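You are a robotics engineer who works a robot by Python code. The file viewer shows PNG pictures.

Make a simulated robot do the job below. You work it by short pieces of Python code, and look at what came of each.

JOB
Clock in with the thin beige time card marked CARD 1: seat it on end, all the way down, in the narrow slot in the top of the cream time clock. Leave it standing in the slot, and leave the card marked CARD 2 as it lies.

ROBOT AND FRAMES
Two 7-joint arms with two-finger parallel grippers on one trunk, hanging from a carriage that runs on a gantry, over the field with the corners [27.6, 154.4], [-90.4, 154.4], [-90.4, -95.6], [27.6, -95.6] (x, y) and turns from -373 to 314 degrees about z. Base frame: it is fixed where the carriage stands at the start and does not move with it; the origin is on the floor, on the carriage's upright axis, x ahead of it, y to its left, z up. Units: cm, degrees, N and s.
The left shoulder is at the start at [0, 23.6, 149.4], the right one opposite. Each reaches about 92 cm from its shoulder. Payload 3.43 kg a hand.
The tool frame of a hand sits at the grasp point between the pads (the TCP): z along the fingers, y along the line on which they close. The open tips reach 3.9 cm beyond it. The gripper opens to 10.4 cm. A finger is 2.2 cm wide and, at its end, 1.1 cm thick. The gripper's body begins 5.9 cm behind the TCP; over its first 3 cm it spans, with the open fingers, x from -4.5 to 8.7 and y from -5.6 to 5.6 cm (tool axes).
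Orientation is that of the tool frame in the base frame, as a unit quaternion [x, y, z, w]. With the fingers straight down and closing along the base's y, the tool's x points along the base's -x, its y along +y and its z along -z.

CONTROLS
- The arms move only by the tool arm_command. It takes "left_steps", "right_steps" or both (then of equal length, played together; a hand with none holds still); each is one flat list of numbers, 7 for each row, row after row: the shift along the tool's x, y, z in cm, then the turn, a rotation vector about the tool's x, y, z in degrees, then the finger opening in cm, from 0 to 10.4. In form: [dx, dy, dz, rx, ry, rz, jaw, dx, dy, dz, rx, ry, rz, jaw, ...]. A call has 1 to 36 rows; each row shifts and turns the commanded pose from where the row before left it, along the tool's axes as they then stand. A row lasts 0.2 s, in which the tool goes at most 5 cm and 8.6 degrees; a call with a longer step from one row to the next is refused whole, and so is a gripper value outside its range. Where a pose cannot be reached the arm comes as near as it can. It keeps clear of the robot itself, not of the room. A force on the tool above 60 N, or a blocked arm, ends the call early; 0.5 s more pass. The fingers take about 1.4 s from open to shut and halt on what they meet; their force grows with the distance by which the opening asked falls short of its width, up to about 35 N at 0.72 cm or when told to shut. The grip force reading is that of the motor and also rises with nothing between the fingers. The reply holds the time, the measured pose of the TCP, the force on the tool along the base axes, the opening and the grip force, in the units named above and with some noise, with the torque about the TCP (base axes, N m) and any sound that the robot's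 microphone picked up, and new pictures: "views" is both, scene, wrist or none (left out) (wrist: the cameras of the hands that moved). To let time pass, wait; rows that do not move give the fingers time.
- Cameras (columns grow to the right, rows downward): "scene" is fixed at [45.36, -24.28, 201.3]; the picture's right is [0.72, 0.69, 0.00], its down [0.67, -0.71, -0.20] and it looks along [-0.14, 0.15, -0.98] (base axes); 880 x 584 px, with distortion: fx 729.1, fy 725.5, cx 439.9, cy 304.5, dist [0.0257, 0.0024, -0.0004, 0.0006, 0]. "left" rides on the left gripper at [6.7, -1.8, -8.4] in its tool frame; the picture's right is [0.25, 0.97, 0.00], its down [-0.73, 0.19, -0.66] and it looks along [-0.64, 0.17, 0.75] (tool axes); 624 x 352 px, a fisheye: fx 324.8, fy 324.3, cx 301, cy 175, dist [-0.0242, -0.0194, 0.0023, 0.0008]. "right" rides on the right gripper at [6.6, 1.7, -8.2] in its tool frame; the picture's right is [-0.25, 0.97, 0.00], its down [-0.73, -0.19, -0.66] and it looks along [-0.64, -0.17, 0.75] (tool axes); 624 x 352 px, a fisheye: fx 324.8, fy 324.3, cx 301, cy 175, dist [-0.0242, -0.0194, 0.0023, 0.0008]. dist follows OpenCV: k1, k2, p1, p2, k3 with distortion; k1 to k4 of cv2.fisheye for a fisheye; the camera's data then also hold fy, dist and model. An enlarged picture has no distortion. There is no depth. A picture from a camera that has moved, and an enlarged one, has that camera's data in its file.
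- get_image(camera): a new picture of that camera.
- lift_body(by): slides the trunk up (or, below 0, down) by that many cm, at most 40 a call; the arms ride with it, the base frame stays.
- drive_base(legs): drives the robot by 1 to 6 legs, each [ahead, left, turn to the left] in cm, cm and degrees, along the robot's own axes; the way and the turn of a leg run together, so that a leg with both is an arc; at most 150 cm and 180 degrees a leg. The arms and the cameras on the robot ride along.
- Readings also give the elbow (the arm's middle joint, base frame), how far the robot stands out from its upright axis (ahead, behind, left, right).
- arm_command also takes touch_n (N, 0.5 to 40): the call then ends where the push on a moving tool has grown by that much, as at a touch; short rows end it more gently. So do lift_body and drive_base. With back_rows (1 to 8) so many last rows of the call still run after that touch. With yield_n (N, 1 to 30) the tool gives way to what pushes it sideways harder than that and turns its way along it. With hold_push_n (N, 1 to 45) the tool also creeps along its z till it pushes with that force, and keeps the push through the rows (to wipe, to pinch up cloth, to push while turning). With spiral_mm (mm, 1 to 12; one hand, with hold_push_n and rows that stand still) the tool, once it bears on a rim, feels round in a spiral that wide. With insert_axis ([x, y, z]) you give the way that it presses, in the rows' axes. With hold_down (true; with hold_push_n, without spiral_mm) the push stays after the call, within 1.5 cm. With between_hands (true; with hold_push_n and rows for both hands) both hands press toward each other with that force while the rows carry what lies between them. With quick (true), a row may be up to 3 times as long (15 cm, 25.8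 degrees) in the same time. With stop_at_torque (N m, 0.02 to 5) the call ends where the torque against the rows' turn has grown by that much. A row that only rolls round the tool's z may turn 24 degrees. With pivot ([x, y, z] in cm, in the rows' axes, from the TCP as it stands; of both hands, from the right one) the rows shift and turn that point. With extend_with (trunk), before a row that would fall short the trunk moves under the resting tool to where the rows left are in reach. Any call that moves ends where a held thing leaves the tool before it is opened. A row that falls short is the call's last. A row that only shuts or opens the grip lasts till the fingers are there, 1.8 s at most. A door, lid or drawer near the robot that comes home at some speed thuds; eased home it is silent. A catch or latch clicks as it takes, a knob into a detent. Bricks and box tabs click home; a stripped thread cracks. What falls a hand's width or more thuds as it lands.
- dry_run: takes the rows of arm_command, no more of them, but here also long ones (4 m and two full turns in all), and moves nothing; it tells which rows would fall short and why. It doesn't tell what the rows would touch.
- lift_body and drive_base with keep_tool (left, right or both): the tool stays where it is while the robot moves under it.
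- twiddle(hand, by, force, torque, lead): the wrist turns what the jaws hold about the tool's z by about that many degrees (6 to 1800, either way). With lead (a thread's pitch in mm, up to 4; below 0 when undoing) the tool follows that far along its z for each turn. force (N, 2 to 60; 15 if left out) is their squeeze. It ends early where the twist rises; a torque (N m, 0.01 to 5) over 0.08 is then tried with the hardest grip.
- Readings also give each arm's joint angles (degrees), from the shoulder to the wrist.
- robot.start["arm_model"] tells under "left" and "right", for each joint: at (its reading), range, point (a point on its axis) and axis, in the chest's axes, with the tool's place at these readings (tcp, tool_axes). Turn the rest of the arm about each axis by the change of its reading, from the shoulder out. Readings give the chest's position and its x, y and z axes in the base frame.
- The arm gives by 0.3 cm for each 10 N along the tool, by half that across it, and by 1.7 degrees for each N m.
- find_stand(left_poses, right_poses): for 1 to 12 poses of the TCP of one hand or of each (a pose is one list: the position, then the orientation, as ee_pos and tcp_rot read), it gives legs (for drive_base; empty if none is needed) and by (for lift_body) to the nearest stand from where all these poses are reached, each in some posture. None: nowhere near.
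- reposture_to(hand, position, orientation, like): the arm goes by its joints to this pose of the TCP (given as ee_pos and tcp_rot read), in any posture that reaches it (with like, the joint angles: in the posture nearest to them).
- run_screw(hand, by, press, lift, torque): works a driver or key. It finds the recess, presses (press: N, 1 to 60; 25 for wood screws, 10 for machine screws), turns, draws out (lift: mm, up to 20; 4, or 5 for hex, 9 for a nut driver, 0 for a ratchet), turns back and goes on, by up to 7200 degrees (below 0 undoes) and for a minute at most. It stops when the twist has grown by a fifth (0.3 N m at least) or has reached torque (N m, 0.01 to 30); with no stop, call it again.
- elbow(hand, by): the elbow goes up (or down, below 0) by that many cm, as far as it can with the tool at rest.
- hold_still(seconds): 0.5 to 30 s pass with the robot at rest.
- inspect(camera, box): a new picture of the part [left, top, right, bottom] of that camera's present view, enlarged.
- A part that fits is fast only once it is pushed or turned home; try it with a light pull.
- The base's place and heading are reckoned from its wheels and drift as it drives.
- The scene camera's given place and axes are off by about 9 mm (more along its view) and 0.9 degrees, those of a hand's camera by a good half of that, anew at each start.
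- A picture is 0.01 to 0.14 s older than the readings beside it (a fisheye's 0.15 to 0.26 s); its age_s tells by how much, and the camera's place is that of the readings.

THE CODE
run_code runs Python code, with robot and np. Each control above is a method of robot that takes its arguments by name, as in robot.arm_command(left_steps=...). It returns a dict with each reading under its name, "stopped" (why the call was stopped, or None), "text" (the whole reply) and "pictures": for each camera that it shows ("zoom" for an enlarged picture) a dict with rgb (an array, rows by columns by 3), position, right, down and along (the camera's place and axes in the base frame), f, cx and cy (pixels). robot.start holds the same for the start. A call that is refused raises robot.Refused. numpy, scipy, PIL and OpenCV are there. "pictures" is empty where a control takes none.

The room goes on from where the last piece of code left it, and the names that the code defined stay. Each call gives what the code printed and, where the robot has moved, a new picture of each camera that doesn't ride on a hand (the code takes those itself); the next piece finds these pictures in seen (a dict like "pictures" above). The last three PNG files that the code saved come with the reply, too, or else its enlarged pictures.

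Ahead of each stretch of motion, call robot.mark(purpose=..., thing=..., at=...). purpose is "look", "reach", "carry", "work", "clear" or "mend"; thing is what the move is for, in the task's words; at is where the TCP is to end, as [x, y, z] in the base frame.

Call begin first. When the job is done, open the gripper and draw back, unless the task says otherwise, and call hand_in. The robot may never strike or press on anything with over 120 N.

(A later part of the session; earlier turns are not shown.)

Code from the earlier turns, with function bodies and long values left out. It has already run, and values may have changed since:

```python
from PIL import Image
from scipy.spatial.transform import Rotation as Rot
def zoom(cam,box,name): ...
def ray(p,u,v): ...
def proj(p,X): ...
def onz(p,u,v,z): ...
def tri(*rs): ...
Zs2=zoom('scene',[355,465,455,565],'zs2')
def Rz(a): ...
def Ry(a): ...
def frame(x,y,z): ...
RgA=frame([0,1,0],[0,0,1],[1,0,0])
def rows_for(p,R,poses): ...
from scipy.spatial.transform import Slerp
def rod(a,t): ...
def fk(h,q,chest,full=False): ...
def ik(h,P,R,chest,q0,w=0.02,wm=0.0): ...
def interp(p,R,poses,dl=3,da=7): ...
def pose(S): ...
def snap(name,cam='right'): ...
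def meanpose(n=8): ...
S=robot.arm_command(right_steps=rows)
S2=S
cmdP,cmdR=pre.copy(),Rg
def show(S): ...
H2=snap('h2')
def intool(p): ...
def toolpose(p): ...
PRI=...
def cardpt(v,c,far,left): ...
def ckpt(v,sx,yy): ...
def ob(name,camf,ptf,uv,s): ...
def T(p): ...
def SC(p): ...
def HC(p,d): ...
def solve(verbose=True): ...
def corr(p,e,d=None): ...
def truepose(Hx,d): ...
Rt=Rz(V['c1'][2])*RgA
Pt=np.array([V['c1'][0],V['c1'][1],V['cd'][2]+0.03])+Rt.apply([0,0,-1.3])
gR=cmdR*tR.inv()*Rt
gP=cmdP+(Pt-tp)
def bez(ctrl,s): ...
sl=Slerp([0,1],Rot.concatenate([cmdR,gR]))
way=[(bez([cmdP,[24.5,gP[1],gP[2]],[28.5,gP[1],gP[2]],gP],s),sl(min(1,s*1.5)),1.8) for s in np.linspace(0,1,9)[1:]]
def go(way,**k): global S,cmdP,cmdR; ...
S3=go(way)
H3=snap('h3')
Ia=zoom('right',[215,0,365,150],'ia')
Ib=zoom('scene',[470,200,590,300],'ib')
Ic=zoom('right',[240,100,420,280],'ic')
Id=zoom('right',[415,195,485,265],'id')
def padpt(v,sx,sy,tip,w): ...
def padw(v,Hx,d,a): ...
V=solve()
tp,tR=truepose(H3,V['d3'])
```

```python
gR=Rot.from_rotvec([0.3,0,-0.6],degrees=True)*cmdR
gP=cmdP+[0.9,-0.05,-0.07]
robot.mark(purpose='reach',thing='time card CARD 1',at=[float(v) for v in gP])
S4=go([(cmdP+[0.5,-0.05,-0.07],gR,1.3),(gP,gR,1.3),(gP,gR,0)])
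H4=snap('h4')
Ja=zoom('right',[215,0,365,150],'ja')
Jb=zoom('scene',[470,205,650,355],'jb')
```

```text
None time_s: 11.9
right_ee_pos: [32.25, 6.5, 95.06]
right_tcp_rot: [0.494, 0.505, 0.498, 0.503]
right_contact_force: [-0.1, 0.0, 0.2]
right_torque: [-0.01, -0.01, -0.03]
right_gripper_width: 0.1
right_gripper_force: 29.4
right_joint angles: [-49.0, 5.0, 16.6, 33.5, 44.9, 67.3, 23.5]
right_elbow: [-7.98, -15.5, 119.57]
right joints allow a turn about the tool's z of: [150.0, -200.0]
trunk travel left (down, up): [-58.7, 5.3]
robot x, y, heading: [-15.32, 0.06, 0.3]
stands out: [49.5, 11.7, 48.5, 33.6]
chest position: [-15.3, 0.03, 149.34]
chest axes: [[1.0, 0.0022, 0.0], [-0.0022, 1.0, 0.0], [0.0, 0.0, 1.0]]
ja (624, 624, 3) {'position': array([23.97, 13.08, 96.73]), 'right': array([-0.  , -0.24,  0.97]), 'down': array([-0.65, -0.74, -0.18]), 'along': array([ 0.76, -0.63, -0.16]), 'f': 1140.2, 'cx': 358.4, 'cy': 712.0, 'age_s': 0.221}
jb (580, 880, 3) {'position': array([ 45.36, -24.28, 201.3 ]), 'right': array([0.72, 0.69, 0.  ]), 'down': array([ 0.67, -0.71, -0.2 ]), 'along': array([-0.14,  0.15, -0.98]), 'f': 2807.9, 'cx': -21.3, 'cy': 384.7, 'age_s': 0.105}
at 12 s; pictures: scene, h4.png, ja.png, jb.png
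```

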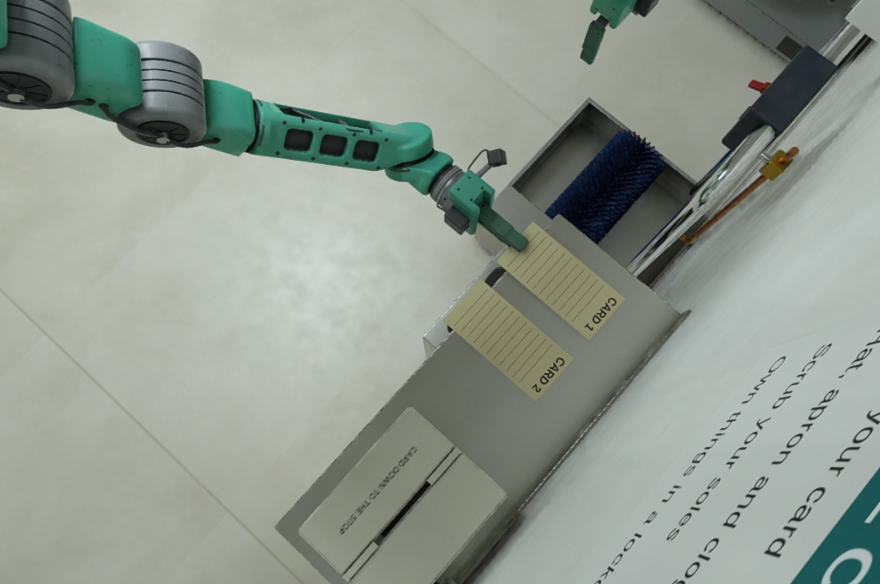

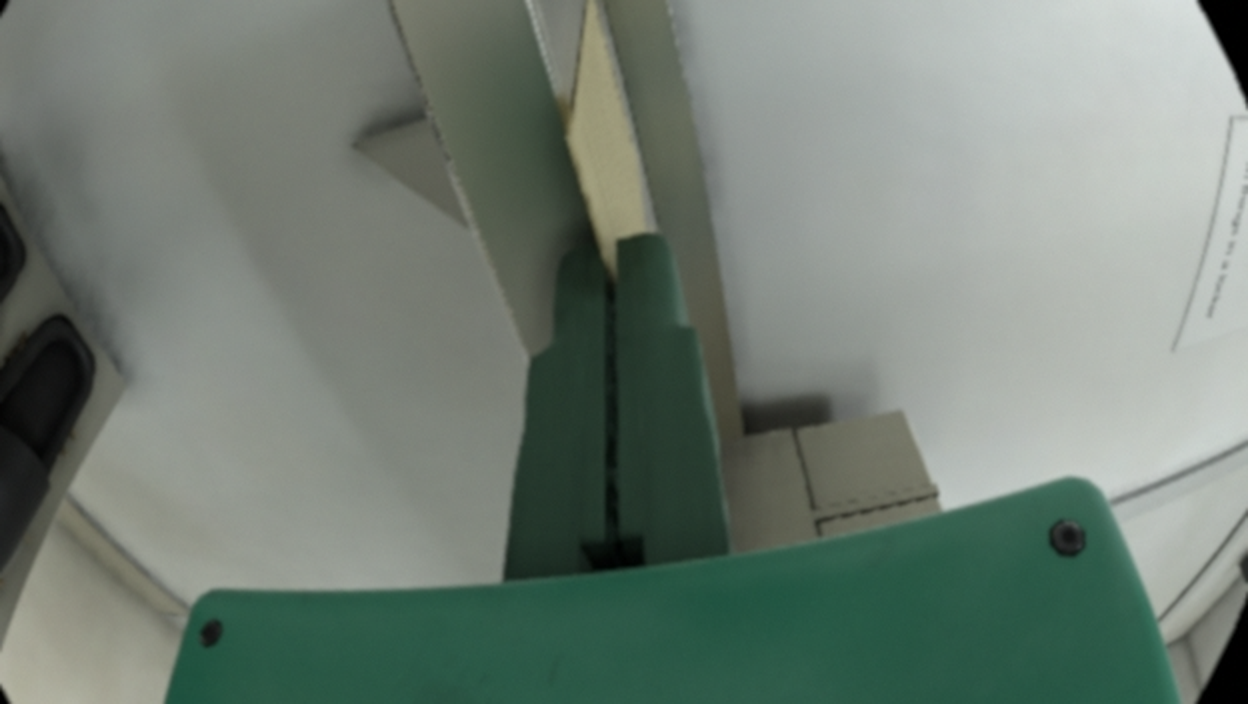

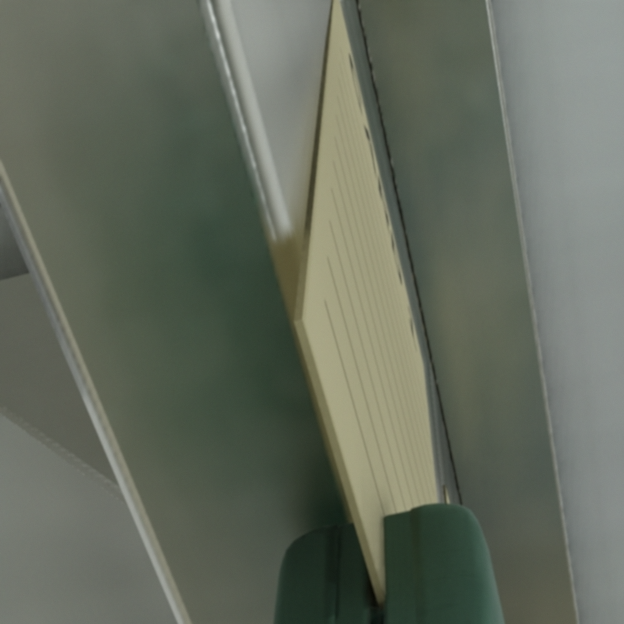

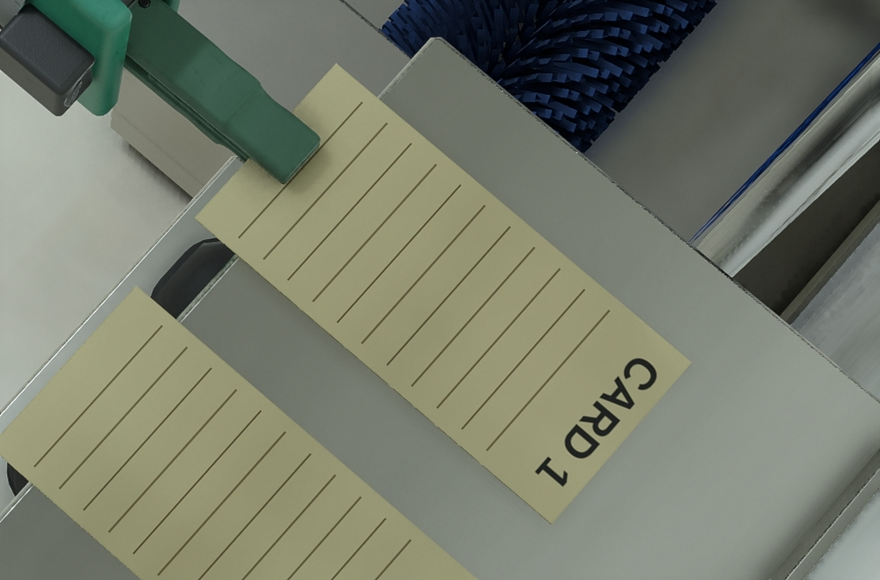

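```python
Lc=18.6
Ri=Rz(0.2)*Ry(90)*RgA
t0=cmdP+cmdR.apply([0,0,Lc]);t1=np.array([46.65,-32.35,113.5])
sl=Slerp([0,1],Rot.concatenate([cmdR,Ri]))
def sm(x): x=np.clip(x,0,1);return x*x*(3-2*x)
way=[];N=24
for k in range(1,N+1):
    u=k/N;s=0.5*u+0.5*sm(u)
    tip=bez([t0,[50,6.5,108],[47,2,119],[46.65,-30,118.5],t1],s)
    R=sl(sm((u-0.08)/0.82))
    way.append((tip-R.apply([0,0,Lc]),R,0))
q=np.array(S['right_joint angles']);ch=np.array(S['chest position'])
A=np.array(rows_for(cmdP,cmdR,way)).reshape(-1,7)
for (P,R,j),a in zip(way,A):
    q,e=ik('right',P,R,ch,q,w=0.01);print(P,P+R.apply([0,0,Lc]),np.round(q),round(e,2),round(np.linalg.norm(a[:3]),1),round(np.linalg.norm(a[3:6]),1))
print(robot.dry_run(right_steps=rows_for(cmdP,cmdR,way+[(way[-1][0]-[0,0,14],Ri,0)]))['text'])
# slot depth from the right end wall
cs=corr(Zs2,V['es']);o,d=ray(cs,296,400);a=ckpt(V,-1,-V['kd'][1]);print('slot floor',o+d*(a[1]-o[1])/d[1])
```

```text
[32.18  6.51 96.24] [50.78  6.54 96.23] [-49.   2.  19.  36.  47.  66.  21.] 0.01 1.2 0.0
[32.06  6.44 97.67] [50.66  6.47 97.66] [-49.  -2.  23.  40.  49.  65.  18.] 0.01 1.4 0.0
[31.9   6.28 99.54] [50.5   6.3  99.28] [-49.  -7.  27.  45.  54.  62.  14.] 0.01 1.9 0.8
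[ 31.72   5.98 101.95] [ 50.3    6.   101.04] [-49. -14.  33.  51.  61.  59.   7.] 0.01 2.4 2.0
[ 31.56   5.5  104.81] [ 50.06   5.51 102.89] [-49. -20.  39.  57.  70.  57.  -2.] 0.01 2.9 3.1
[ 31.47   4.77 108.02] [ 49.78   4.78 104.79] [-48. -27.  47.  62.  81.  55. -13.] 0.01 3.3 4.1
[ 31.51   3.75 111.46] [ 49.48   3.74 106.67] [-46. -34.  54.  67.  94.  55. -27.] 0.01 3.6 4.9
[ 31.73   2.39 115.01] [ 49.16   2.37 108.5 ] [-44. -39.  62.  71. 106.  58. -41.] 0.01 3.8 5.6
[ 32.19   0.65 118.53] [ 48.83   0.63 110.21] [-41. -43.  69.  74. 117.  64. -56.] 0.01 4.0 6.1
[ 32.91  -1.45 121.92] [ 48.5   -1.49 111.77] [-36. -44.  76.  76. 125.  72. -71.] 0.01 4.1 6.5
[ 33.89  -3.92 125.05] [ 48.18  -3.96 113.14] [-31. -43.  83.  74. 131.  82. -84.] 0.01 4.1 6.7
[ 35.12  -6.69 127.81] [ 47.88  -6.74 114.28] [-25. -39.  89.  69. 135.  93. -96.] 0.01 4.1 6.8
[ 36.54  -9.72 130.13] [ 47.61  -9.76 115.19] [ -20.  -33.   94.   60.  136.  104. -106.] 0.01 4.1 6.8
[ 38.11 -12.89 131.97] [ 47.38 -12.93 115.85] [ -14.  -22.   94.   51.  134.  116. -117.] 0.01 4.0 6.6
[ 39.74 -16.1  133.31] [ 47.18 -16.14 116.27] [  -9.  -10.   94.   40.  133.  125. -126.] 0.01 3.8 6.3
[ 41.36 -19.25 134.17] [ 47.02 -19.27 116.45] [  -5.    2.   92.   29.  130.  132. -134.] 0.01 3.6 5.9
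[ 42.88 -22.2  134.6 ] [ 46.89 -22.22 116.44] [  -1.   13.   87.   19.  128.  137. -140.] 0.01 3.4 5.3
[ 44.24 -24.86 134.66] [ 46.8  -24.88 116.24] [   1.   24.   81.   12.  126.  140. -145.] 0.01 3.0 4.5
[ 45.34 -27.16 134.45] [ 46.74 -27.16 115.91] [   3.   33.   74.    7.  125.  141. -148.] 0.01 2.6 3.6
[ 46.15 -29.02 134.06] [ 46.69 -29.02 115.47] [   5.   40.   68.    4.  125.  141. -150.] 0.01 2.1 2.6
[ 46.59 -30.44 133.57] [ 46.67 -30.44 114.97] [   6.   43.   64.    3.  125.  141. -151.] 0.0 1.6 1.4
[ 46.66 -31.42 133.05] [ 46.66 -31.42 114.45] [   7.   44.   62.    3.  126.  140. -152.] 0.0 1.1 0.2
[ 46.65 -32.04 132.55] [ 46.65 -32.04 113.95] [   8.   43.   62.    4.  126.  140. -152.] 0.0 0.8 0.0
[ 46.65 -32.35 132.1 ] [ 46.65 -32.35 113.5 ] [   8.   43.   62.    4.  127.  139. -152.] 0.0 0.6 0.0
every row is in reach
slot floor [ 46.3  -37.17 102.26]
at 12 s; pictures: scene
```

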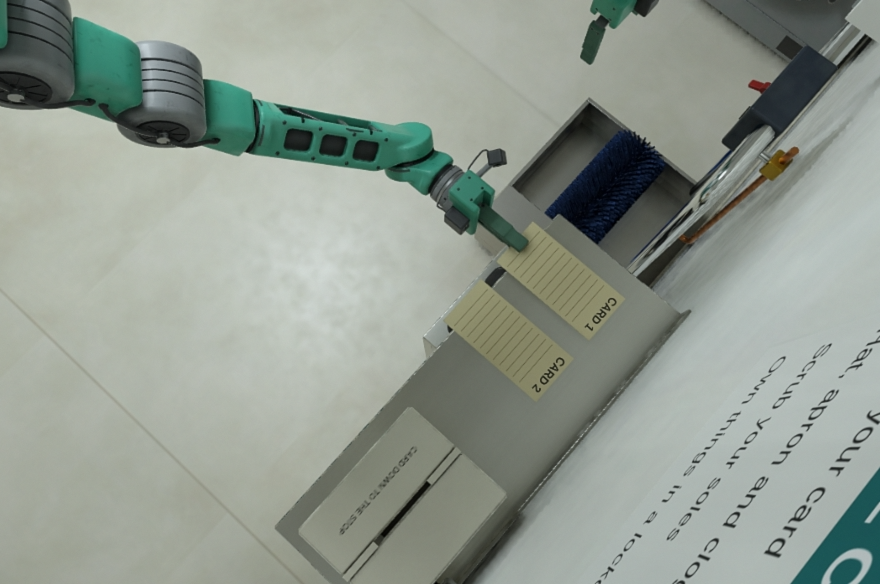

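```python
robot.mark(purpose='carry',thing='time card CARD 1',at=[float(v) for v in way[-1][0]])
S5=go(way)
H5=snap('h5')
Ka=zoom('right',[245,0,375,130],'ka')
Kb=zoom('scene',[340,420,520,584],'kb')
```

```text
None time_s: 17.2
right_ee_pos: [46.53, -32.38, 132.14]
right_tcp_rot: [0.705, 0.709, 0.003, 0.003]
right_contact_force: [-0.1, 0.2, 0.0]
right_torque: [0.01, -0.01, 0.01]
right_gripper_width: 0.1
right_gripper_force: 29.6
right_joint angles: [8.2, 39.8, 58.2, 13.8, 122.3, 145.0, -156.1]
right_elbow: [10.47, -27.34, 143.01]
right joints allow a turn about the tool's z of: [340.0, -20.0]
trunk travel left (down, up): [-58.7, 5.3]
robot x, y, heading: [-15.32, 0.06, 0.3]
stands out: [67.6, 10.6, 48.5, 38.2]
chest position: [-15.11, -0.11, 149.51]
chest axes: [[1.0, 0.0022, 0.0], [-0.0022, 1.0, 0.0], [0.0, 0.0, 1.0]]
ka (624, 624, 3) {'position': array([ 48.23, -25.84, 140.31]), 'right': array([ 0.97, -0.25,  0.01]), 'down': array([-0.19, -0.73,  0.66]), 'along': array([-0.16, -0.64, -0.76]), 'f': 1300.5, 'cx': 269.1, 'cy': 805.7, 'age_s': 0.223}
kb (580, 880, 3) {'position': array([ 45.36, -24.28, 201.3 ]), 'right': array([0.72, 0.69, 0.  ]), 'down': array([ 0.67, -0.71, -0.2 ]), 'along': array([-0.14,  0.15, -0.98]), 'f': 2579.5, 'cx': 474.9, 'cy': -410.3, 'age_s': 0.073}
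at 17 s; pictures: scene, h5.png, ka.png, kb.png
```

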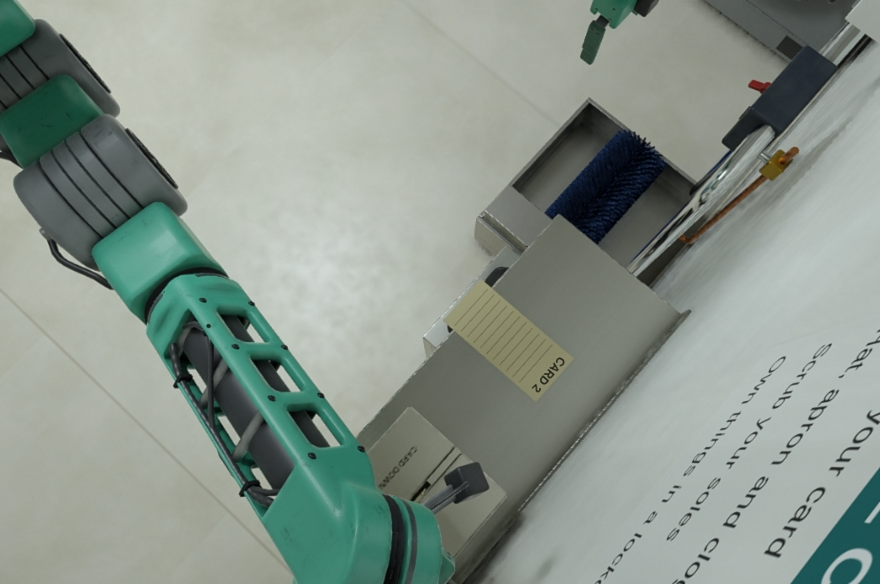

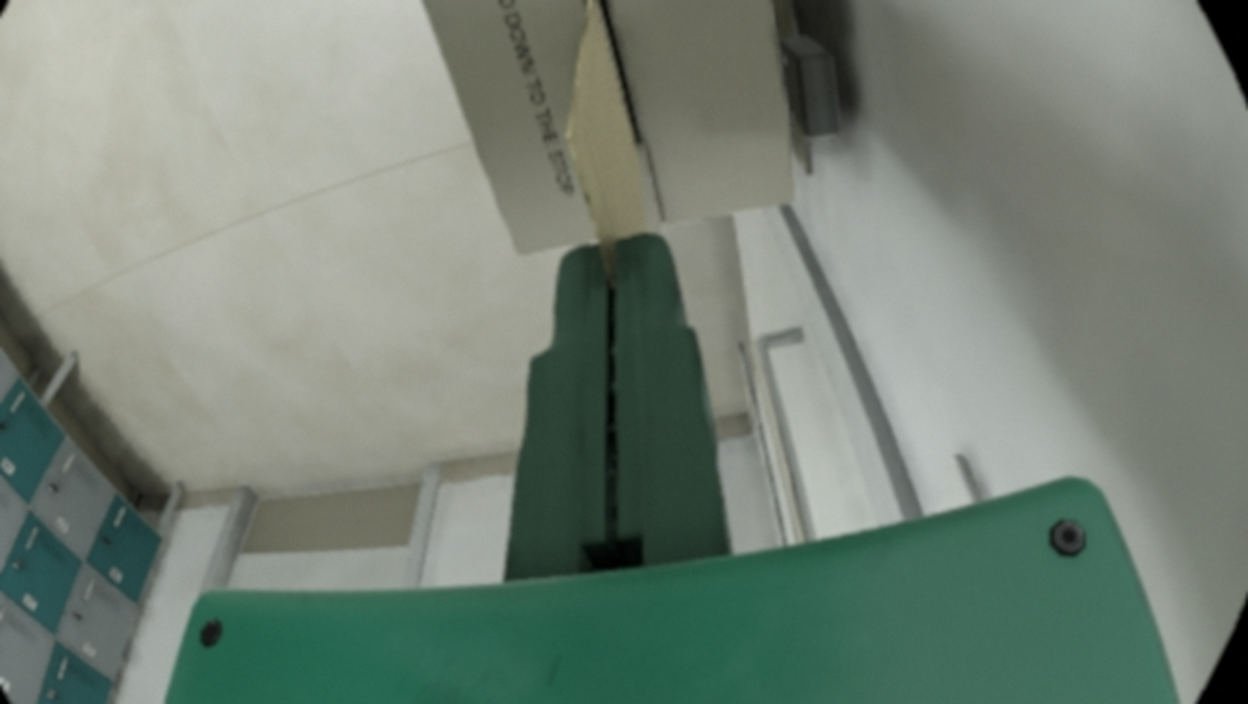

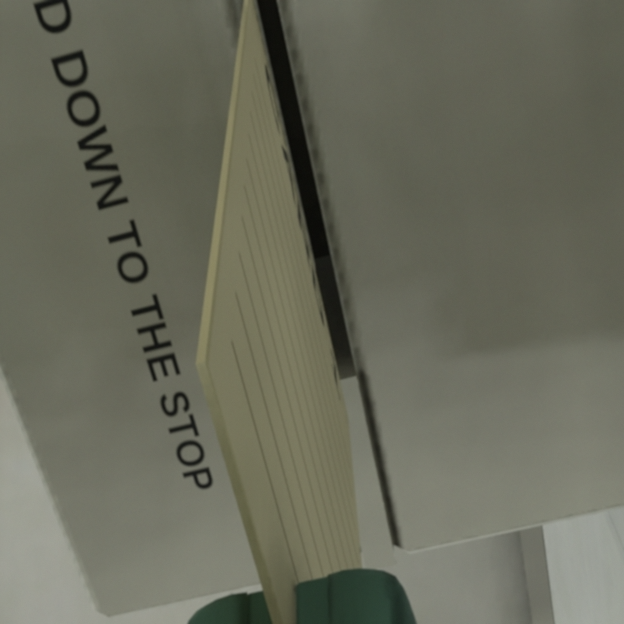

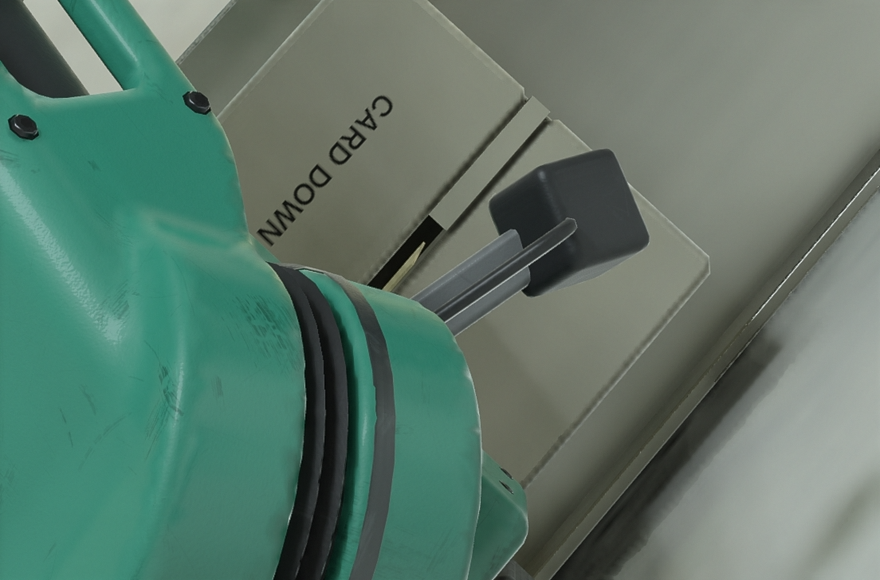

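```python
Kc=zoom('scene',[400,465,450,515],'kc')
Kd=zoom('right',[285,45,355,115],'kd')
Ke=zoom('right',[230,0,410,140],'ke')
a=Kd['rgb'].astype(float);a=np.clip((a-60)*3,0,255).astype(np.uint8);Image.fromarray(a).save('kd.png')
```

```text
kc (580, 880, 3) {'position': array([ 45.36, -24.28, 201.3 ]), 'right': array([0.72, 0.69, 0.  ]), 'down': array([ 0.67, -0.71, -0.2 ]), 'along': array([-0.14,  0.15, -0.98]), 'f': 8461.2, 'cx': 612.7, 'cy': -1870.5, 'age_s': 0.073}
kd (624, 624, 3) {'position': array([ 48.23, -25.84, 140.31]), 'right': array([ 0.97, -0.25,  0.01]), 'down': array([-0.19, -0.73,  0.66]), 'along': array([-0.16, -0.64, -0.76]), 'f': 2327.8, 'cx': 164.7, 'cy': 1031.5, 'age_s': 0.223}
ke (624, 624, 3) {'position': array([ 48.23, -25.84, 140.31]), 'right': array([ 0.97, -0.25,  0.01]), 'down': array([-0.19, -0.73,  0.66]), 'along': array([-0.16, -0.64, -0.76]), 'f': 964.5, 'cx': 241.6, 'cy': 671.7, 'age_s': 0.223}
at 17 s; pictures: kc.png, ke.png, kd.png
```

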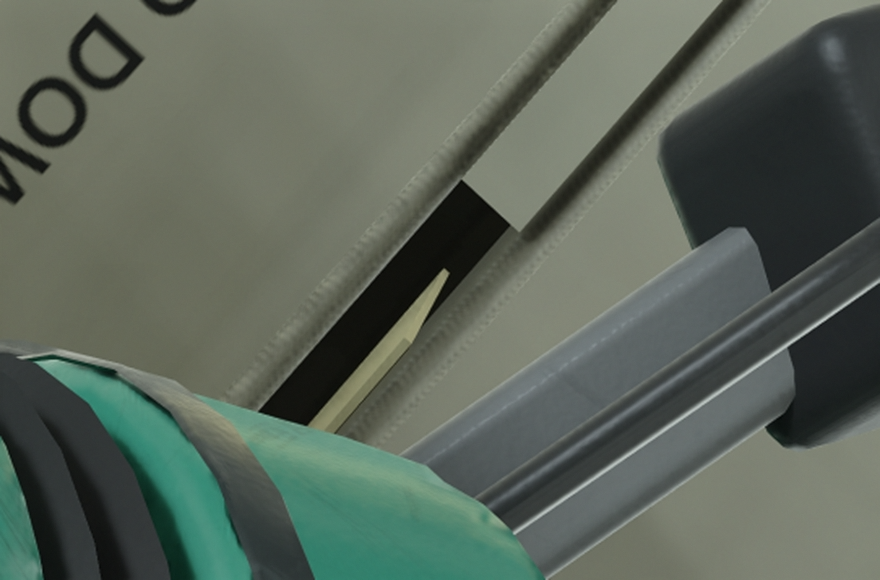

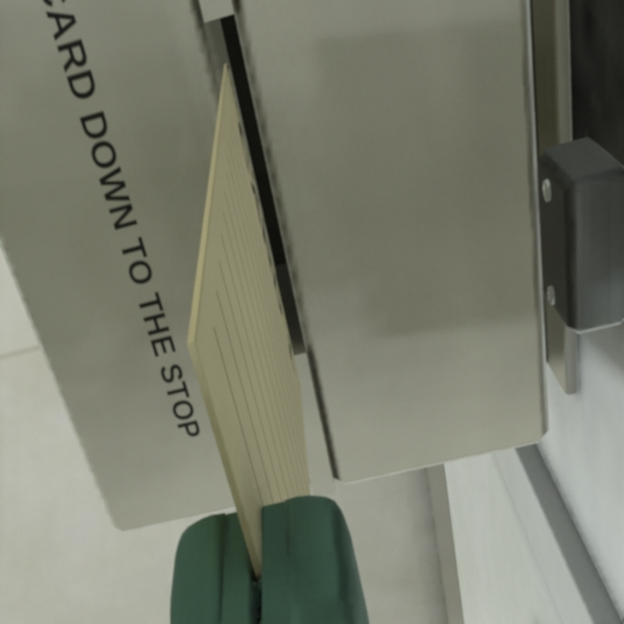

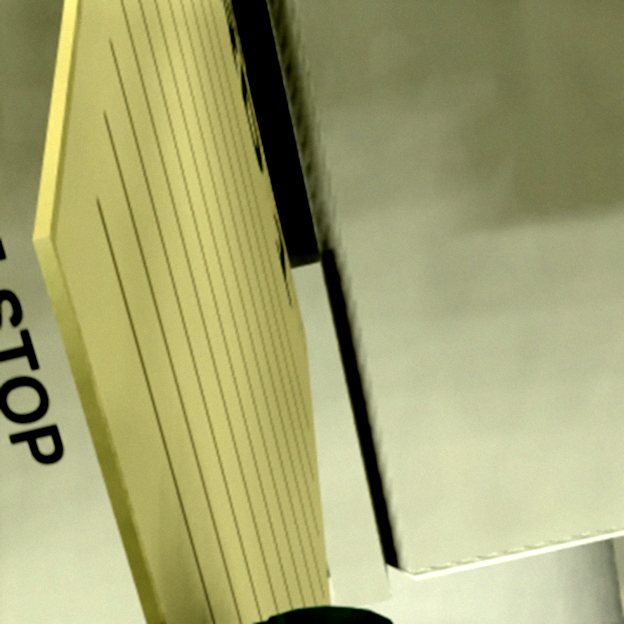

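```python
PRI['d5']=(np.zeros(6),[.25]*3+[.6,.6,1.2])
PRI['ch']=(np.array([-.05,.05,.6,0,0,0]),[.12,.05,.15,.5,.6,.5])
def heldpt(v,far,left):
    L,W,z=v['cd'];c=v['ch'];return c[:3]+Rot.from_rotvec(c[3:],degrees=True).apply([W/2*left,0,L*far])
def heldw(v,Hx,d,far,left):
    tp,tR=truepose(Hx,v[d]);return tp+tR.apply(heldpt(v,far,left))
for p,f_,l_,u,v_,s in [(Ke,1,1,228,65,1.5),(Ke,0,1,195,344,1.5),(Kd,0,1,50,238,4),(Kd,1,-1,305,337,4)]: ob('held',T(p),lambda v,a=(f_,l_):heldpt(v,*a),(u,v_),s)
for f_,l_,u,v_ in [(1,1,450,273),(0,1,411,345)]: ob('heldS',SC(Kc),lambda v,a=(f_,l_):heldw(v,H5,'d5',*a),(u,v_),3)
for p,sx,sy,k,u,v_,s in [(Ke,-1,1,1,204,23,1.5),(Ke,1,1,1,234,15,1.5),(Ke,1,-1,1,306,351,1.5),(Kd,1,-1,1,322,261,3),(Kd,1,-1,2,389,599,4)]:
    ob('ck5',HC(p,'d5'),lambda v,sx=sx,sy=sy,k=k:ckpt(v,sx,sy*v['kd'][k]),(u,v_),s)
for sx,u,v_ in [(-1,462,179),(1,521,232)]: ob('ckS',SC(Kc),lambda v,sx=sx:ckpt(v,sx,v['kd'][1]),(u,v_),3)
V=solve()
for f_ in (1,0):
    for l_ in (1,0,-1): print(f_,l_,Rz(-V['ck'][3]).apply(heldw(V,H5,'d5',f_,l_)-V['ck'][:3]))
tp,tR=truepose(H5,V['d5'])
print('card rot err',(tR*Rot.from_rotvec(V['ch'][3:],degrees=True)*(Rz(V['ck'][3])*Ry(90)*RgA).inv()).as_rotvec(degrees=True))
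o,d=ray(corr(Ka,V['eh'],V['d5']),320,257);a=ckpt(V,0,-V['kd'][1]);print('slot floor',o+d*(a[1]-o[1])/d[1])
```

```text
es [ 0.39  0.12 -0.03 -0.06 -0.01  1.61  0.22] +- [0.28 0.38 0.62 0.21 0.14 0.15 0.58]
eh [-0.43 -0.11 -1.6  -0.01 -0.37 -0.46 -0.11] +- [0.03 0.08 0.11 0.18 0.15 0.12 0.42]
d0 [ 0.1  -0.07 -0.04 -0.17  0.29  0.14] +- [0.15 0.17 0.13 0.22 0.2  0.23]
d2 [ 0.19 -0.07  0.23  1.81  0.21 -1.25] +- [0.08 0.07 0.08 0.18 0.14 0.19]
pad [ 1.04  3.88 -3.05  0.12] +- [0.02 0.1  0.1  0.03]
c1 [32.63  6.54  0.01] +- [0.1  0.06 0.17]
c2 [32.66 -5.48 -0.01] +- [0.09 0.06 0.17]
cd [17.99  8.48 94.92] +- [0.06 0.03 0.09]
ck [ 46.68 -32.55 110.88   0.09] +- [0.11 0.11 0.11 0.18]
kd [ 0.4   4.72 10.02] +- [0.01 0.02 0.04]
pw [-1.26 -0.02  1.07  0.01] +- [0.03 0.03 0.02 0.02]
d3 [-0.21  0.05 -0.21 -0.36  0.18 -0.08] +- [0.07 0.06 0.08 0.18 0.16 0.19]
pw3 [-1.49 -0.02] +- [0.05 0.03]
d5 [ 0.08  0.17 -0.03  0.05 -0.01  0.27] +- [0.15 0.16 0.16 0.25 0.21 0.28]
ch [-0.23  0.06  0.45  0.17 -1.03  0.2 ] +- [0.05 0.03 0.11 0.14 0.2  0.3 ]
[('pad', 0.1, 0.2), ('pad', 0.1, -0.4), ('pad', 0.4, 0.2), ('pad', 0.2, 0.1), ('pad', -0.3, 0.0), ('pad', 0.0, -1.3), ('pad', 0.3, 0.5), ('pad', 0.1, -0.0), ('pad', 0.0, 0.0), ('pad', 0.1, 1.0), ('pad', -0.2, 0.4), ('pad', -0.5, -0.5), ('pad', -0.2, 0.0), ('padS', 0.0, 0.5), ('padS', 0.4, 0.2), ('padS', -0.0, -0.1), ('padS', 0.2, 0.4), ('padS', -0.3, -0.4), ('padS', -0.1, -0.6), ('card', 0.5, 0.1), ('card', 1.3, 0.5), ('card', 0.8, -0.0), ('card', -0.4, -0.5), ('card', -0.0, -0.7), ('card', -0.1, -0.6), ('card', 0.2, 0.0), ('card', -0.4, 0.4), ('card', 0.9, -0.1), ('card', -0.9, 0.8), ('card', -0.1, -1.1), ('card', -0.0, -0.1), ('card', 0.6, -0.3), ('card', -0.6, 0.1), ('card', -0.2, 0.3), ('card', 1.1, -0.0), ('card', -1.0, -0.2), ('card', 0.4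, -0.7), ('card', -0.0, 0.9), ('ck', 0.0, -0.8), ('ck', -0.1, 0.3), ('ck', 0.2, -0.1), ('ck', 0.1, 0.2), ('ck', 0.3, 0.1), ('ck', -0.2, 0.5), ('ck', 0.7, -0.1), ('ck', 0.2, 0.1), ('ck', -0.2, 0.3), ('ck', -0.1, 0.1), ('pad', -0.3, -0.8), ('pad', 0.2, -1.3), ('card3', 0.0, 0.6), ('card3', -0.3, 0.2), ('card3', -0.3, -1.8), ('padS3', -1.7, 1.0), ('padS3', -1.4, -0.3), ('card3', -0.4, 0.4), ('card3', -0.1, 1.9), ('ck3', -0.0, 0.0), ('ck3', 0.3, 0.2), ('held', 0.1, -0.3), ('held', -0.3, -0.4), ('held', 0.3, 0.3), ('held', 0.1, -0.4), ('heldS', -0.3, 0.0), ('heldS', -0.1, 0.1), ('ck5', 0.3, 0.4), ('ck5', -0.2, -0.2), ('ck5', -0.0, 0.9), ('ck5', -0.7, -0.0), ('ck5', 0.6, -0.9), ('ckS', 0.0, -0.1), ('ckS', -0.4, -0.1)]
[]
1 1 [0.1  4.06 2.72]
1 0 [ 0.12 -0.18  2.79]
1 -1 [ 0.13 -4.42  2.85]
0 1 [ 0.04  4.34 20.7 ]
0 0 [ 0.05  0.1  20.77]
0 -1 [ 0.06 -4.13 20.84]
card rot err [-0.9  -0.21  0.18]
slot floor [ 46.46 -37.27 101.9 ]
at 17 s; pictures: none, as the robot has not moved
```

```python
Lc=18.45
tip=cmdP+cmdR.apply([0,0,Lc])
gR=Rot.from_rotvec([0.8,0.15,0],degrees=True)*cmdR
gP=tip+[-0.1,0.17,-2.2]-gR.apply([0,0,Lc])
sl=Slerp([0,1],Rot.concatenate([cmdR,gR]))
robot.mark(purpose='carry',thing='time card CARD 1',at=[float(v) for v in gP])
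S6=go([(cmdP+(gP-cmdP)*s,sl(s),0) for s in (0.4,0.75,1)])
H6=robot.get_image(camera='right')['pictures']['right']
Lc_=zoom('scene',[400,465,450,515],'lc')
Le=zoom('right',[230,0,410,140],'le')
```

```text
None time_s: 18.3
right_ee_pos: [46.39, -32.41, 129.84]
right_tcp_rot: [0.704, 0.71, 0.007, -0.007]
right_contact_force: [-0.3, 0.2, -0.2]
right_torque: [-0.01, -0.02, -0.01]
right_gripper_width: 0.1
right_gripper_force: 29.4
right_joint angles: [8.6, 37.6, 56.8, 15.9, 124.8, 143.2, -154.8]
right_elbow: [10.39, -27.16, 141.66]
right joints allow a turn about the tool's z of: [340.0, -20.0]
trunk travel left (down, up): [-58.8, 5.2]
robot x, y, heading: [-15.32, 0.06, 0.3]
stands out: [67.7, 10.6, 48.5, 38.7]
chest position: [-15.11, -0.11, 149.51]
chest axes: [[1.0, 0.0022, -0.0001], [-0.0022, 1.0, 0.0], [0.0001, 0.0, 1.0]]
lc (580, 880, 3) {'position': array([ 45.36, -24.28, 201.3 ]), 'right': array([0.72, 0.69, 0.  ]), 'down': array([ 0.67, -0.71, -0.2 ]), 'along': array([-0.14,  0.15, -0.98]), 'f': 8461.2, 'cx': 612.7, 'cy': -1870.5, 'age_s': 0.106}
le (624, 624, 3) {'position': array([ 48.29, -26.02, 138.06]), 'right': array([ 0.97, -0.25, -0.  ]), 'down': array([-0.19, -0.74,  0.64]), 'along': array([-0.16, -0.62, -0.77]), 'f': 964.5, 'cx': 241.6, 'cy': 671.7, 'age_s': 0.223}
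at 18 s; pictures: scene, lc.png, le.png
```

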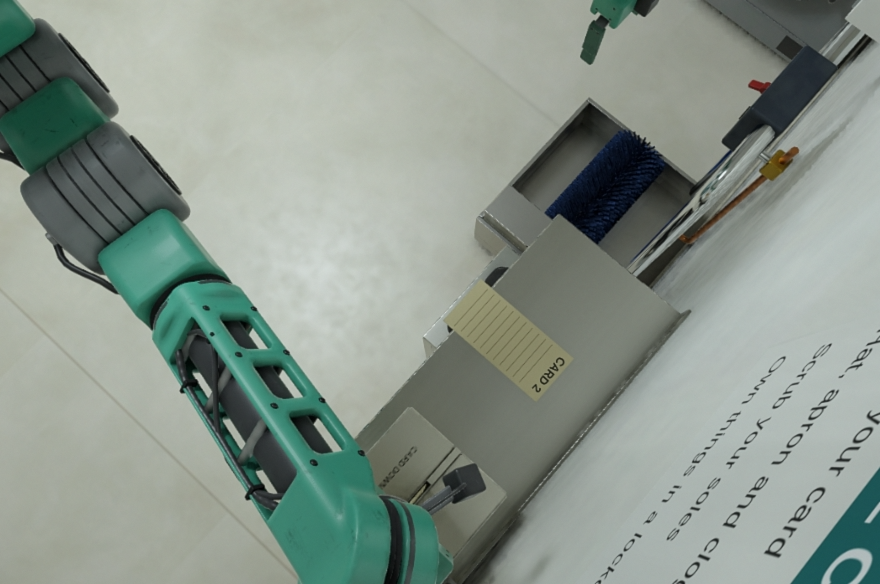

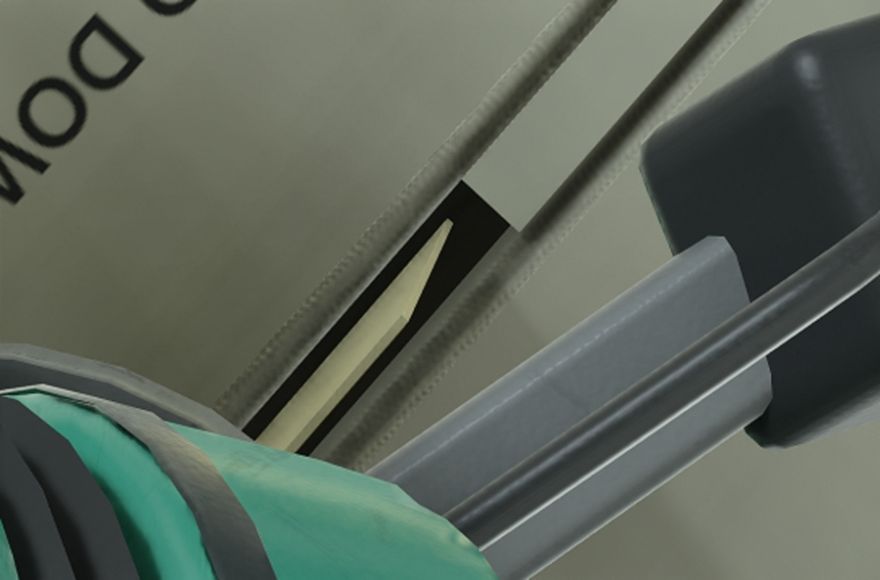

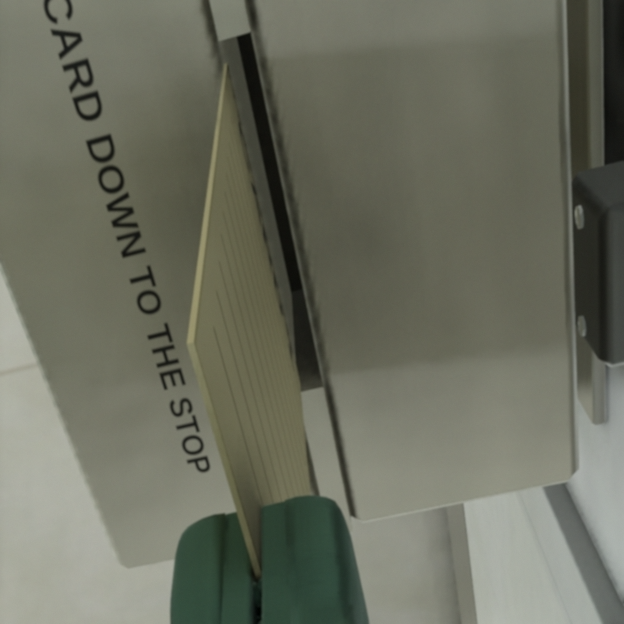

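```python
c=corr(Lc_,V['es'])
print(onz(c,452,223,V['ck'][2]+.55)-V['ck'][:3],onz(c,410,322,V['ck'][2]+18.55)-V['ck'][:3])
PRI['d6']=(np.zeros(6),[.25]*3+[.6,.6,1.2])
for f_,l_,u,v_ in [(1,1,452,223),(0,1,410,322)]: ob('heldS',SC(Lc_),lambda v,a=(f_,l_):heldw(v,H6,'d6',*a),(u,v_),3)
for p,sx,sy,k,u,v_,s in [(Le,-1,1,1,219,41,1.5),(Le,1,1,1,251,32,1.5),(Le,1,-1,1,324,385,1.5)]:
    ob('ck6',HC(p,'d6'),lambda v,sx=sx,sy=sy,k=k:ckpt(v,sx,sy*v['kd'][k]),(u,v_),s)
V=solve(False)
for f_ in (1,0):
    for l_ in (1,0,-1): print(f_,l_,Rz(-V['ck'][3]).apply(heldw(V,H6,'d6',f_,l_)-V['ck'][:3]))
tp,tR=truepose(H6,V['d6'])
print('card rot err',(tR*Rot.from_rotvec(V['ch'][3:],degrees=True)*(Rz(V['ck'][3])*Ry(90)*RgA).inv()).as_rotvec(degrees=True))
```

```text
[-0.19  4.34  0.55] [-0.07  4.35 18.55]
es [ 0.34  0.18 -0.04 -0.03  0.01  1.63  0.26] +- [0.25 0.34 0.61 0.19 0.13 0.14 0.57]
eh [-0.43 -0.12 -1.61 -0.02 -0.36 -0.47 -0.07] +- [0.03 0.07 0.11 0.17 0.14 0.12 0.42]
d0 [ 0.1  -0.07 -0.04 -0.18  0.3   0.11] +- [0.15 0.16 0.13 0.22 0.2  0.23]
d2 [ 0.19 -0.06  0.22  1.84  0.21 -1.27] +- [0.08 0.07 0.08 0.17 0.14 0.19]
pad [ 1.04  3.88 -3.05  0.12] +- [0.02 0.1  0.09 0.03]
c1 [32.64  6.54 -0.02] +- [0.1  0.06 0.16]
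c2 [32.65 -5.48 -0.04] +- [0.09 0.06 0.17]
cd [17.98  8.48 94.91] +- [0.06 0.03 0.08]
ck [ 46.67 -32.57 110.86   0.05] +- [0.1  0.1  0.11 0.18]
kd [ 0.4   4.72 10.01] +- [0.01 0.02 0.04]
pw [-1.26 -0.02  1.07  0.02] +- [0.03 0.03 0.02 0.02]
d3 [-0.21  0.05 -0.22 -0.33  0.18 -0.09] +- [0.07 0.06 0.08 0.18 0.16 0.19]
pw3 [-1.49 -0.02] +- [0.05 0.03]
d5 [ 0.06  0.1  -0.05  0.13 -0.01  0.27] +- [0.13 0.13 0.15 0.22 0.19 0.28]
ch [-0.21  0.06  0.4   0.13 -1.04  0.28] +- [0.05 0.03 0.11 0.13 0.19 0.3 ]
d6 [ 0.03  0.17  0.18 -0.26  0.23 -0.18] +- [0.13 0.13 0.16 0.22 0.19 0.35]
1 1 [-0.22  4.32  0.74]
1 0 [-0.24  0.08  0.75]
1 -1 [-0.25 -4.16  0.75]
0 1 [-0.06  4.34 18.72]
0 0 [-0.08  0.1  18.73]
0 -1 [-0.09 -4.14 18.73]
card rot err [-0.07  0.5  -0.21]
at 18 s; pictures: none, as the robot has not moved
```

```python
b=cmdP+[0.22,-0.07,0]
dz=[0.2,0.6,1.1]+list(np.arange(1.6,9.2,0.5))+[9.35,9.55,9.7,9.85,10.0,10.15,10.3]
robot.mark(purpose='work',thing='time card CARD 1 into the slot of the time clock',at=[float(v) for v in b-[0,0,9.75]])
S7=go([(b-[0,0,d],cmdR,0) for d in dz],touch_n=3)
H7=robot.get_image(camera='right')['pictures']['right']
Mc=zoom('scene',[400,465,450,515],'mc')
Me=zoom('right',[230,0,410,140],'me')
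```

```text
stopped in row 23 (right hand): the force on the tool changed by as much as was asked; the commanded pose now lies on the row's line, as far along as the tool got time_s: 23.5
right_ee_pos: [46.85, -32.55, 120.5]
right_tcp_rot: [0.705, 0.71, 0.006, -0.006]
right_contact_force: [1.1, -0.1, 0.9]
right_torque: [-0.05, -0.01, -0.02]
right_gripper_width: 0.1
right_gripper_force: 30.1
right_joint angles: [8.7, 32.4, 47.5, 23.8, 133.7, 130.6, -146.1]
right_elbow: [9.98, -27.53, 137.1]
right joints allow a turn about the tool's z of: [330.0, -30.0]
trunk travel left (down, up): [-58.8, 5.2]
robot x, y, heading: [-15.32, 0.06, 0.3]
stands out: [68.3, 10.6, 48.5, 39.2]
chest position: [-15.11, -0.11, 149.51]
chest axes: [[1.0, 0.0022, 0.0], [-0.0022, 1.0, 0.0], [0.0, 0.0, 1.0]]
stopped in row 23 (right hand): the force on the tool changed by as much as was asked; the commanded pose now lies on the row's line, as far along as the tool got
mc (580, 880, 3) {'position': array([ 45.36, -24.28, 201.3 ]), 'right': array([0.72, 0.69, 0.  ]), 'down': array([ 0.67, -0.71, -0.2 ]), 'along': array([-0.14,  0.15, -0.98]), 'f': 8461.2, 'cx': 612.7, 'cy': -1870.5, 'age_s': 0.097}
me (624, 624, 3) {'position': array([ 48.59, -26.17, 128.79]), 'right': array([ 0.97, -0.25, -0.  ]), 'down': array([-0.19, -0.74,  0.64]), 'along': array([-0.16, -0.62, -0.77]), 'f': 964.5, 'cx': 241.6, 'cy': 671.7, 'age_s': 0.214}
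at 24 s; pictures: scene, mc.png, me.png
```

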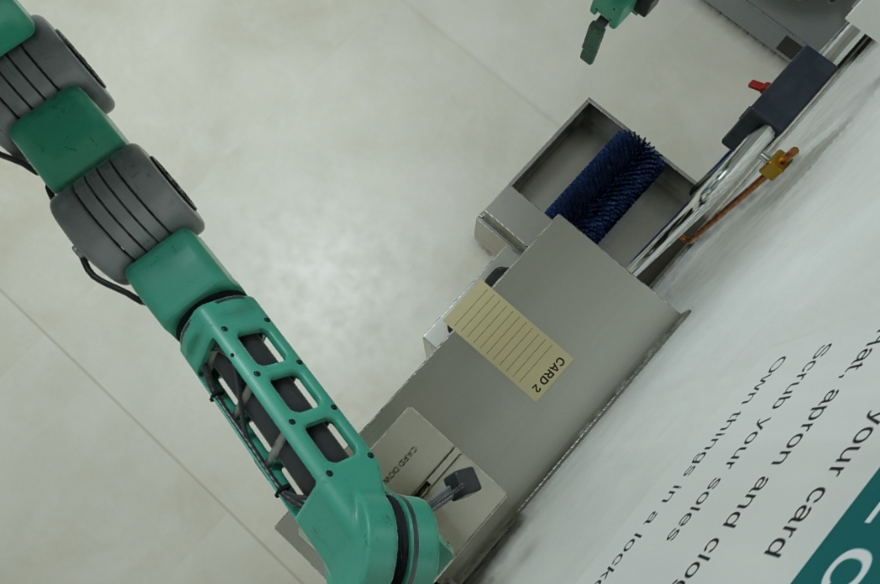

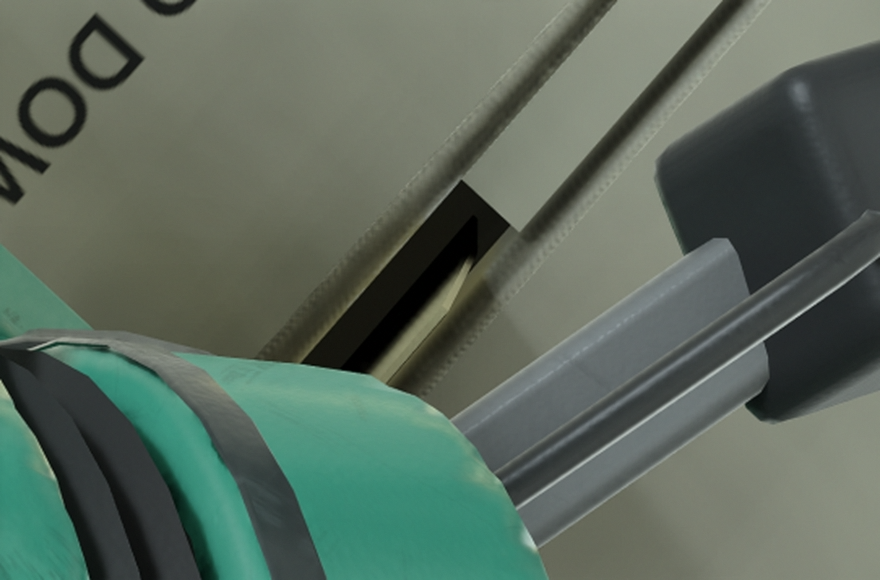

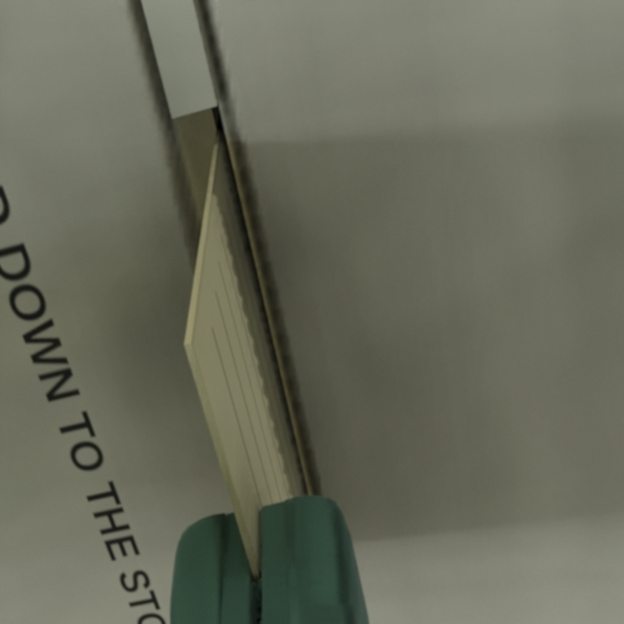

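```python
print(H6['position']-H7['position'])
tp,tR=toolpose(H7);print(tp)
print('card bottom',heldw(V,H7,'d6',1,0),heldw(V,H7,'d5',1,0))
for p,d_,uv in [(Ka,'d5',(320,257)),(Ke,'d5',(281,264)),(Le,'d6',(297,291))]:
    o,d=ray(corr(p,V['eh'],V[d_]),*uv);a=ckpt(V,0,-V['kd'][1]);print('slot floor',o+d*(a[1]-o[1])/d[1])
o,d=ray(corr(Zs2,V['es']),296,400);print('slot floor',o+d*(a[1]-o[1])/d[1])
Mf=zoom('right',[250,0,370,120],'mf')
a_=Mf['rgb'].astype(float);Image.fromarray(np.clip(a_*1.8,0,255).astype(np.uint8)).save('mf.png')
```

```text
[-0.3   0.15  9.27]
[ 46.86 -32.57 120.52]
card bottom [ 46.74 -32.69 102.35] [ 46.93 -32.58 102.07]
slot floor [ 46.44 -37.29 101.84]
slot floor [ 46.51 -37.29 101.8 ]
slot floor [ 46.45 -37.29 102.  ]
slot floor [ 46.32 -37.29 102.1 ]
mf (624, 624, 3) {'position': array([ 48.59, -26.17, 128.79]), 'right': array([ 0.97, -0.25, -0.  ]), 'down': array([-0.19, -0.74,  0.64]), 'along': array([-0.16, -0.62, -0.77]), 'f': 1398.1, 'cx': 266.5, 'cy': 863.7, 'age_s': 0.214}
at 24 s; pictures: mf.png
```

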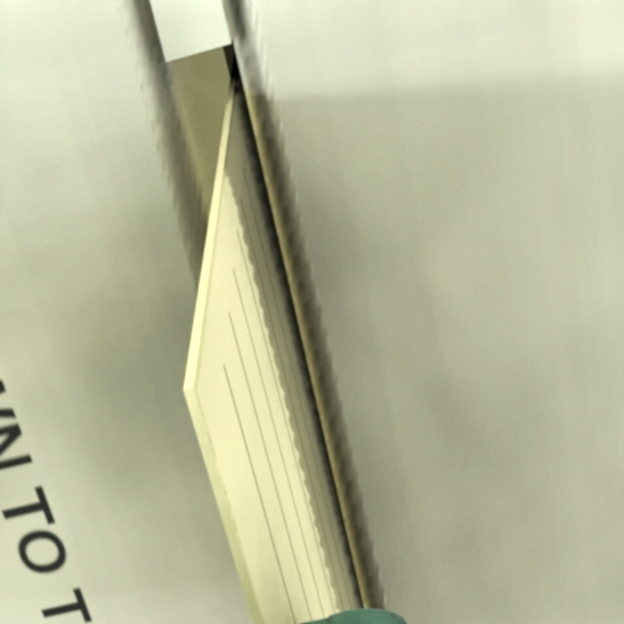

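```python
cmdP=b-[0,0,9.4]
end=cmdP+[-11,0,8]
Re=Ry(-12)*cmdR
sl=Slerp([0,1],Rot.concatenate([cmdR,Re]))
way=[(cmdP,cmdR,4),(cmdP+[0,0,1.8],cmdR,4),(cmdP+[0,0,4],cmdR,4),(cmdP+[-0.8,0,6.2],sl(.05),4),(cmdP+[-3,0,7.4],sl(.25),4),(cmdP+[-6,0,7.9],sl(.55),4),(cmdP+[-9,0,8],sl(.85),4),(end,Re,4)]
t=robot.dry_run(right_steps=rows_for(cmdP,cmdR,way))['text'];print(t)
if 'every row' in t:
    robot.mark(purpose='clear',thing='time card CARD 1',at=[float(v) for v in end])
    S8=go(way)
    H8=snap('h8')
    Na=zoom('scene',[340,430,500,584],'na')
    Nb=zoom('scene',[430,205,650,415],'nb')
```

```text
every row is in reach
None time_s: 26.6
right_ee_pos: [35.62, -32.38, 128.56]
right_tcp_rot: [0.7, 0.706, 0.079, 0.069]
right_contact_force: [0.1, 0.0, 0.2]
right_torque: [-0.01, -0.01, 0.0]
right_gripper_width: 4.01
right_gripper_force: 0.0
right_joint angles: [11.3, -12.1, 87.2, 46.4, 128.1, 141.7, -155.5]
right_elbow: [-2.31, -26.29, 133.09]
right joints allow a turn about the tool's z of: [340.0, -20.0]
trunk travel left (down, up): [-58.8, 5.2]
robot x, y, heading: [-15.32, 0.06, 0.3]
stands out: [55.1, 10.6, 48.5, 38.6]
chest position: [-15.22, -0.02, 149.35]
chest axes: [[1.0, 0.0022, -0.0001], [-0.0022, 1.0, 0.0], [0.0001, 0.0, 1.0]]
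na (580, 880, 3) {'position': array([ 45.36, -24.28, 201.3 ]), 'right': array([0.72, 0.69, 0.  ]), 'down': array([ 0.67, -0.71, -0.2 ]), 'along': array([-0.14,  0.15, -0.98]), 'f': 2748.2, 'cx': 515.0, 'cy': -475.1, 'age_s': 0.065}
nb (580, 880, 3) {'position': array([ 45.36, -24.28, 201.3 ]), 'right': array([0.72, 0.69, 0.  ]), 'down': array([ 0.67, -0.71, -0.2 ]), 'along': array([-0.14,  0.15, -0.98]), 'f': 2005.9, 'cx': 165.2, 'cy': 274.8, 'age_s': 0.065}
at 27 s; pictures: scene, h8.png, na.png, nb.png
```

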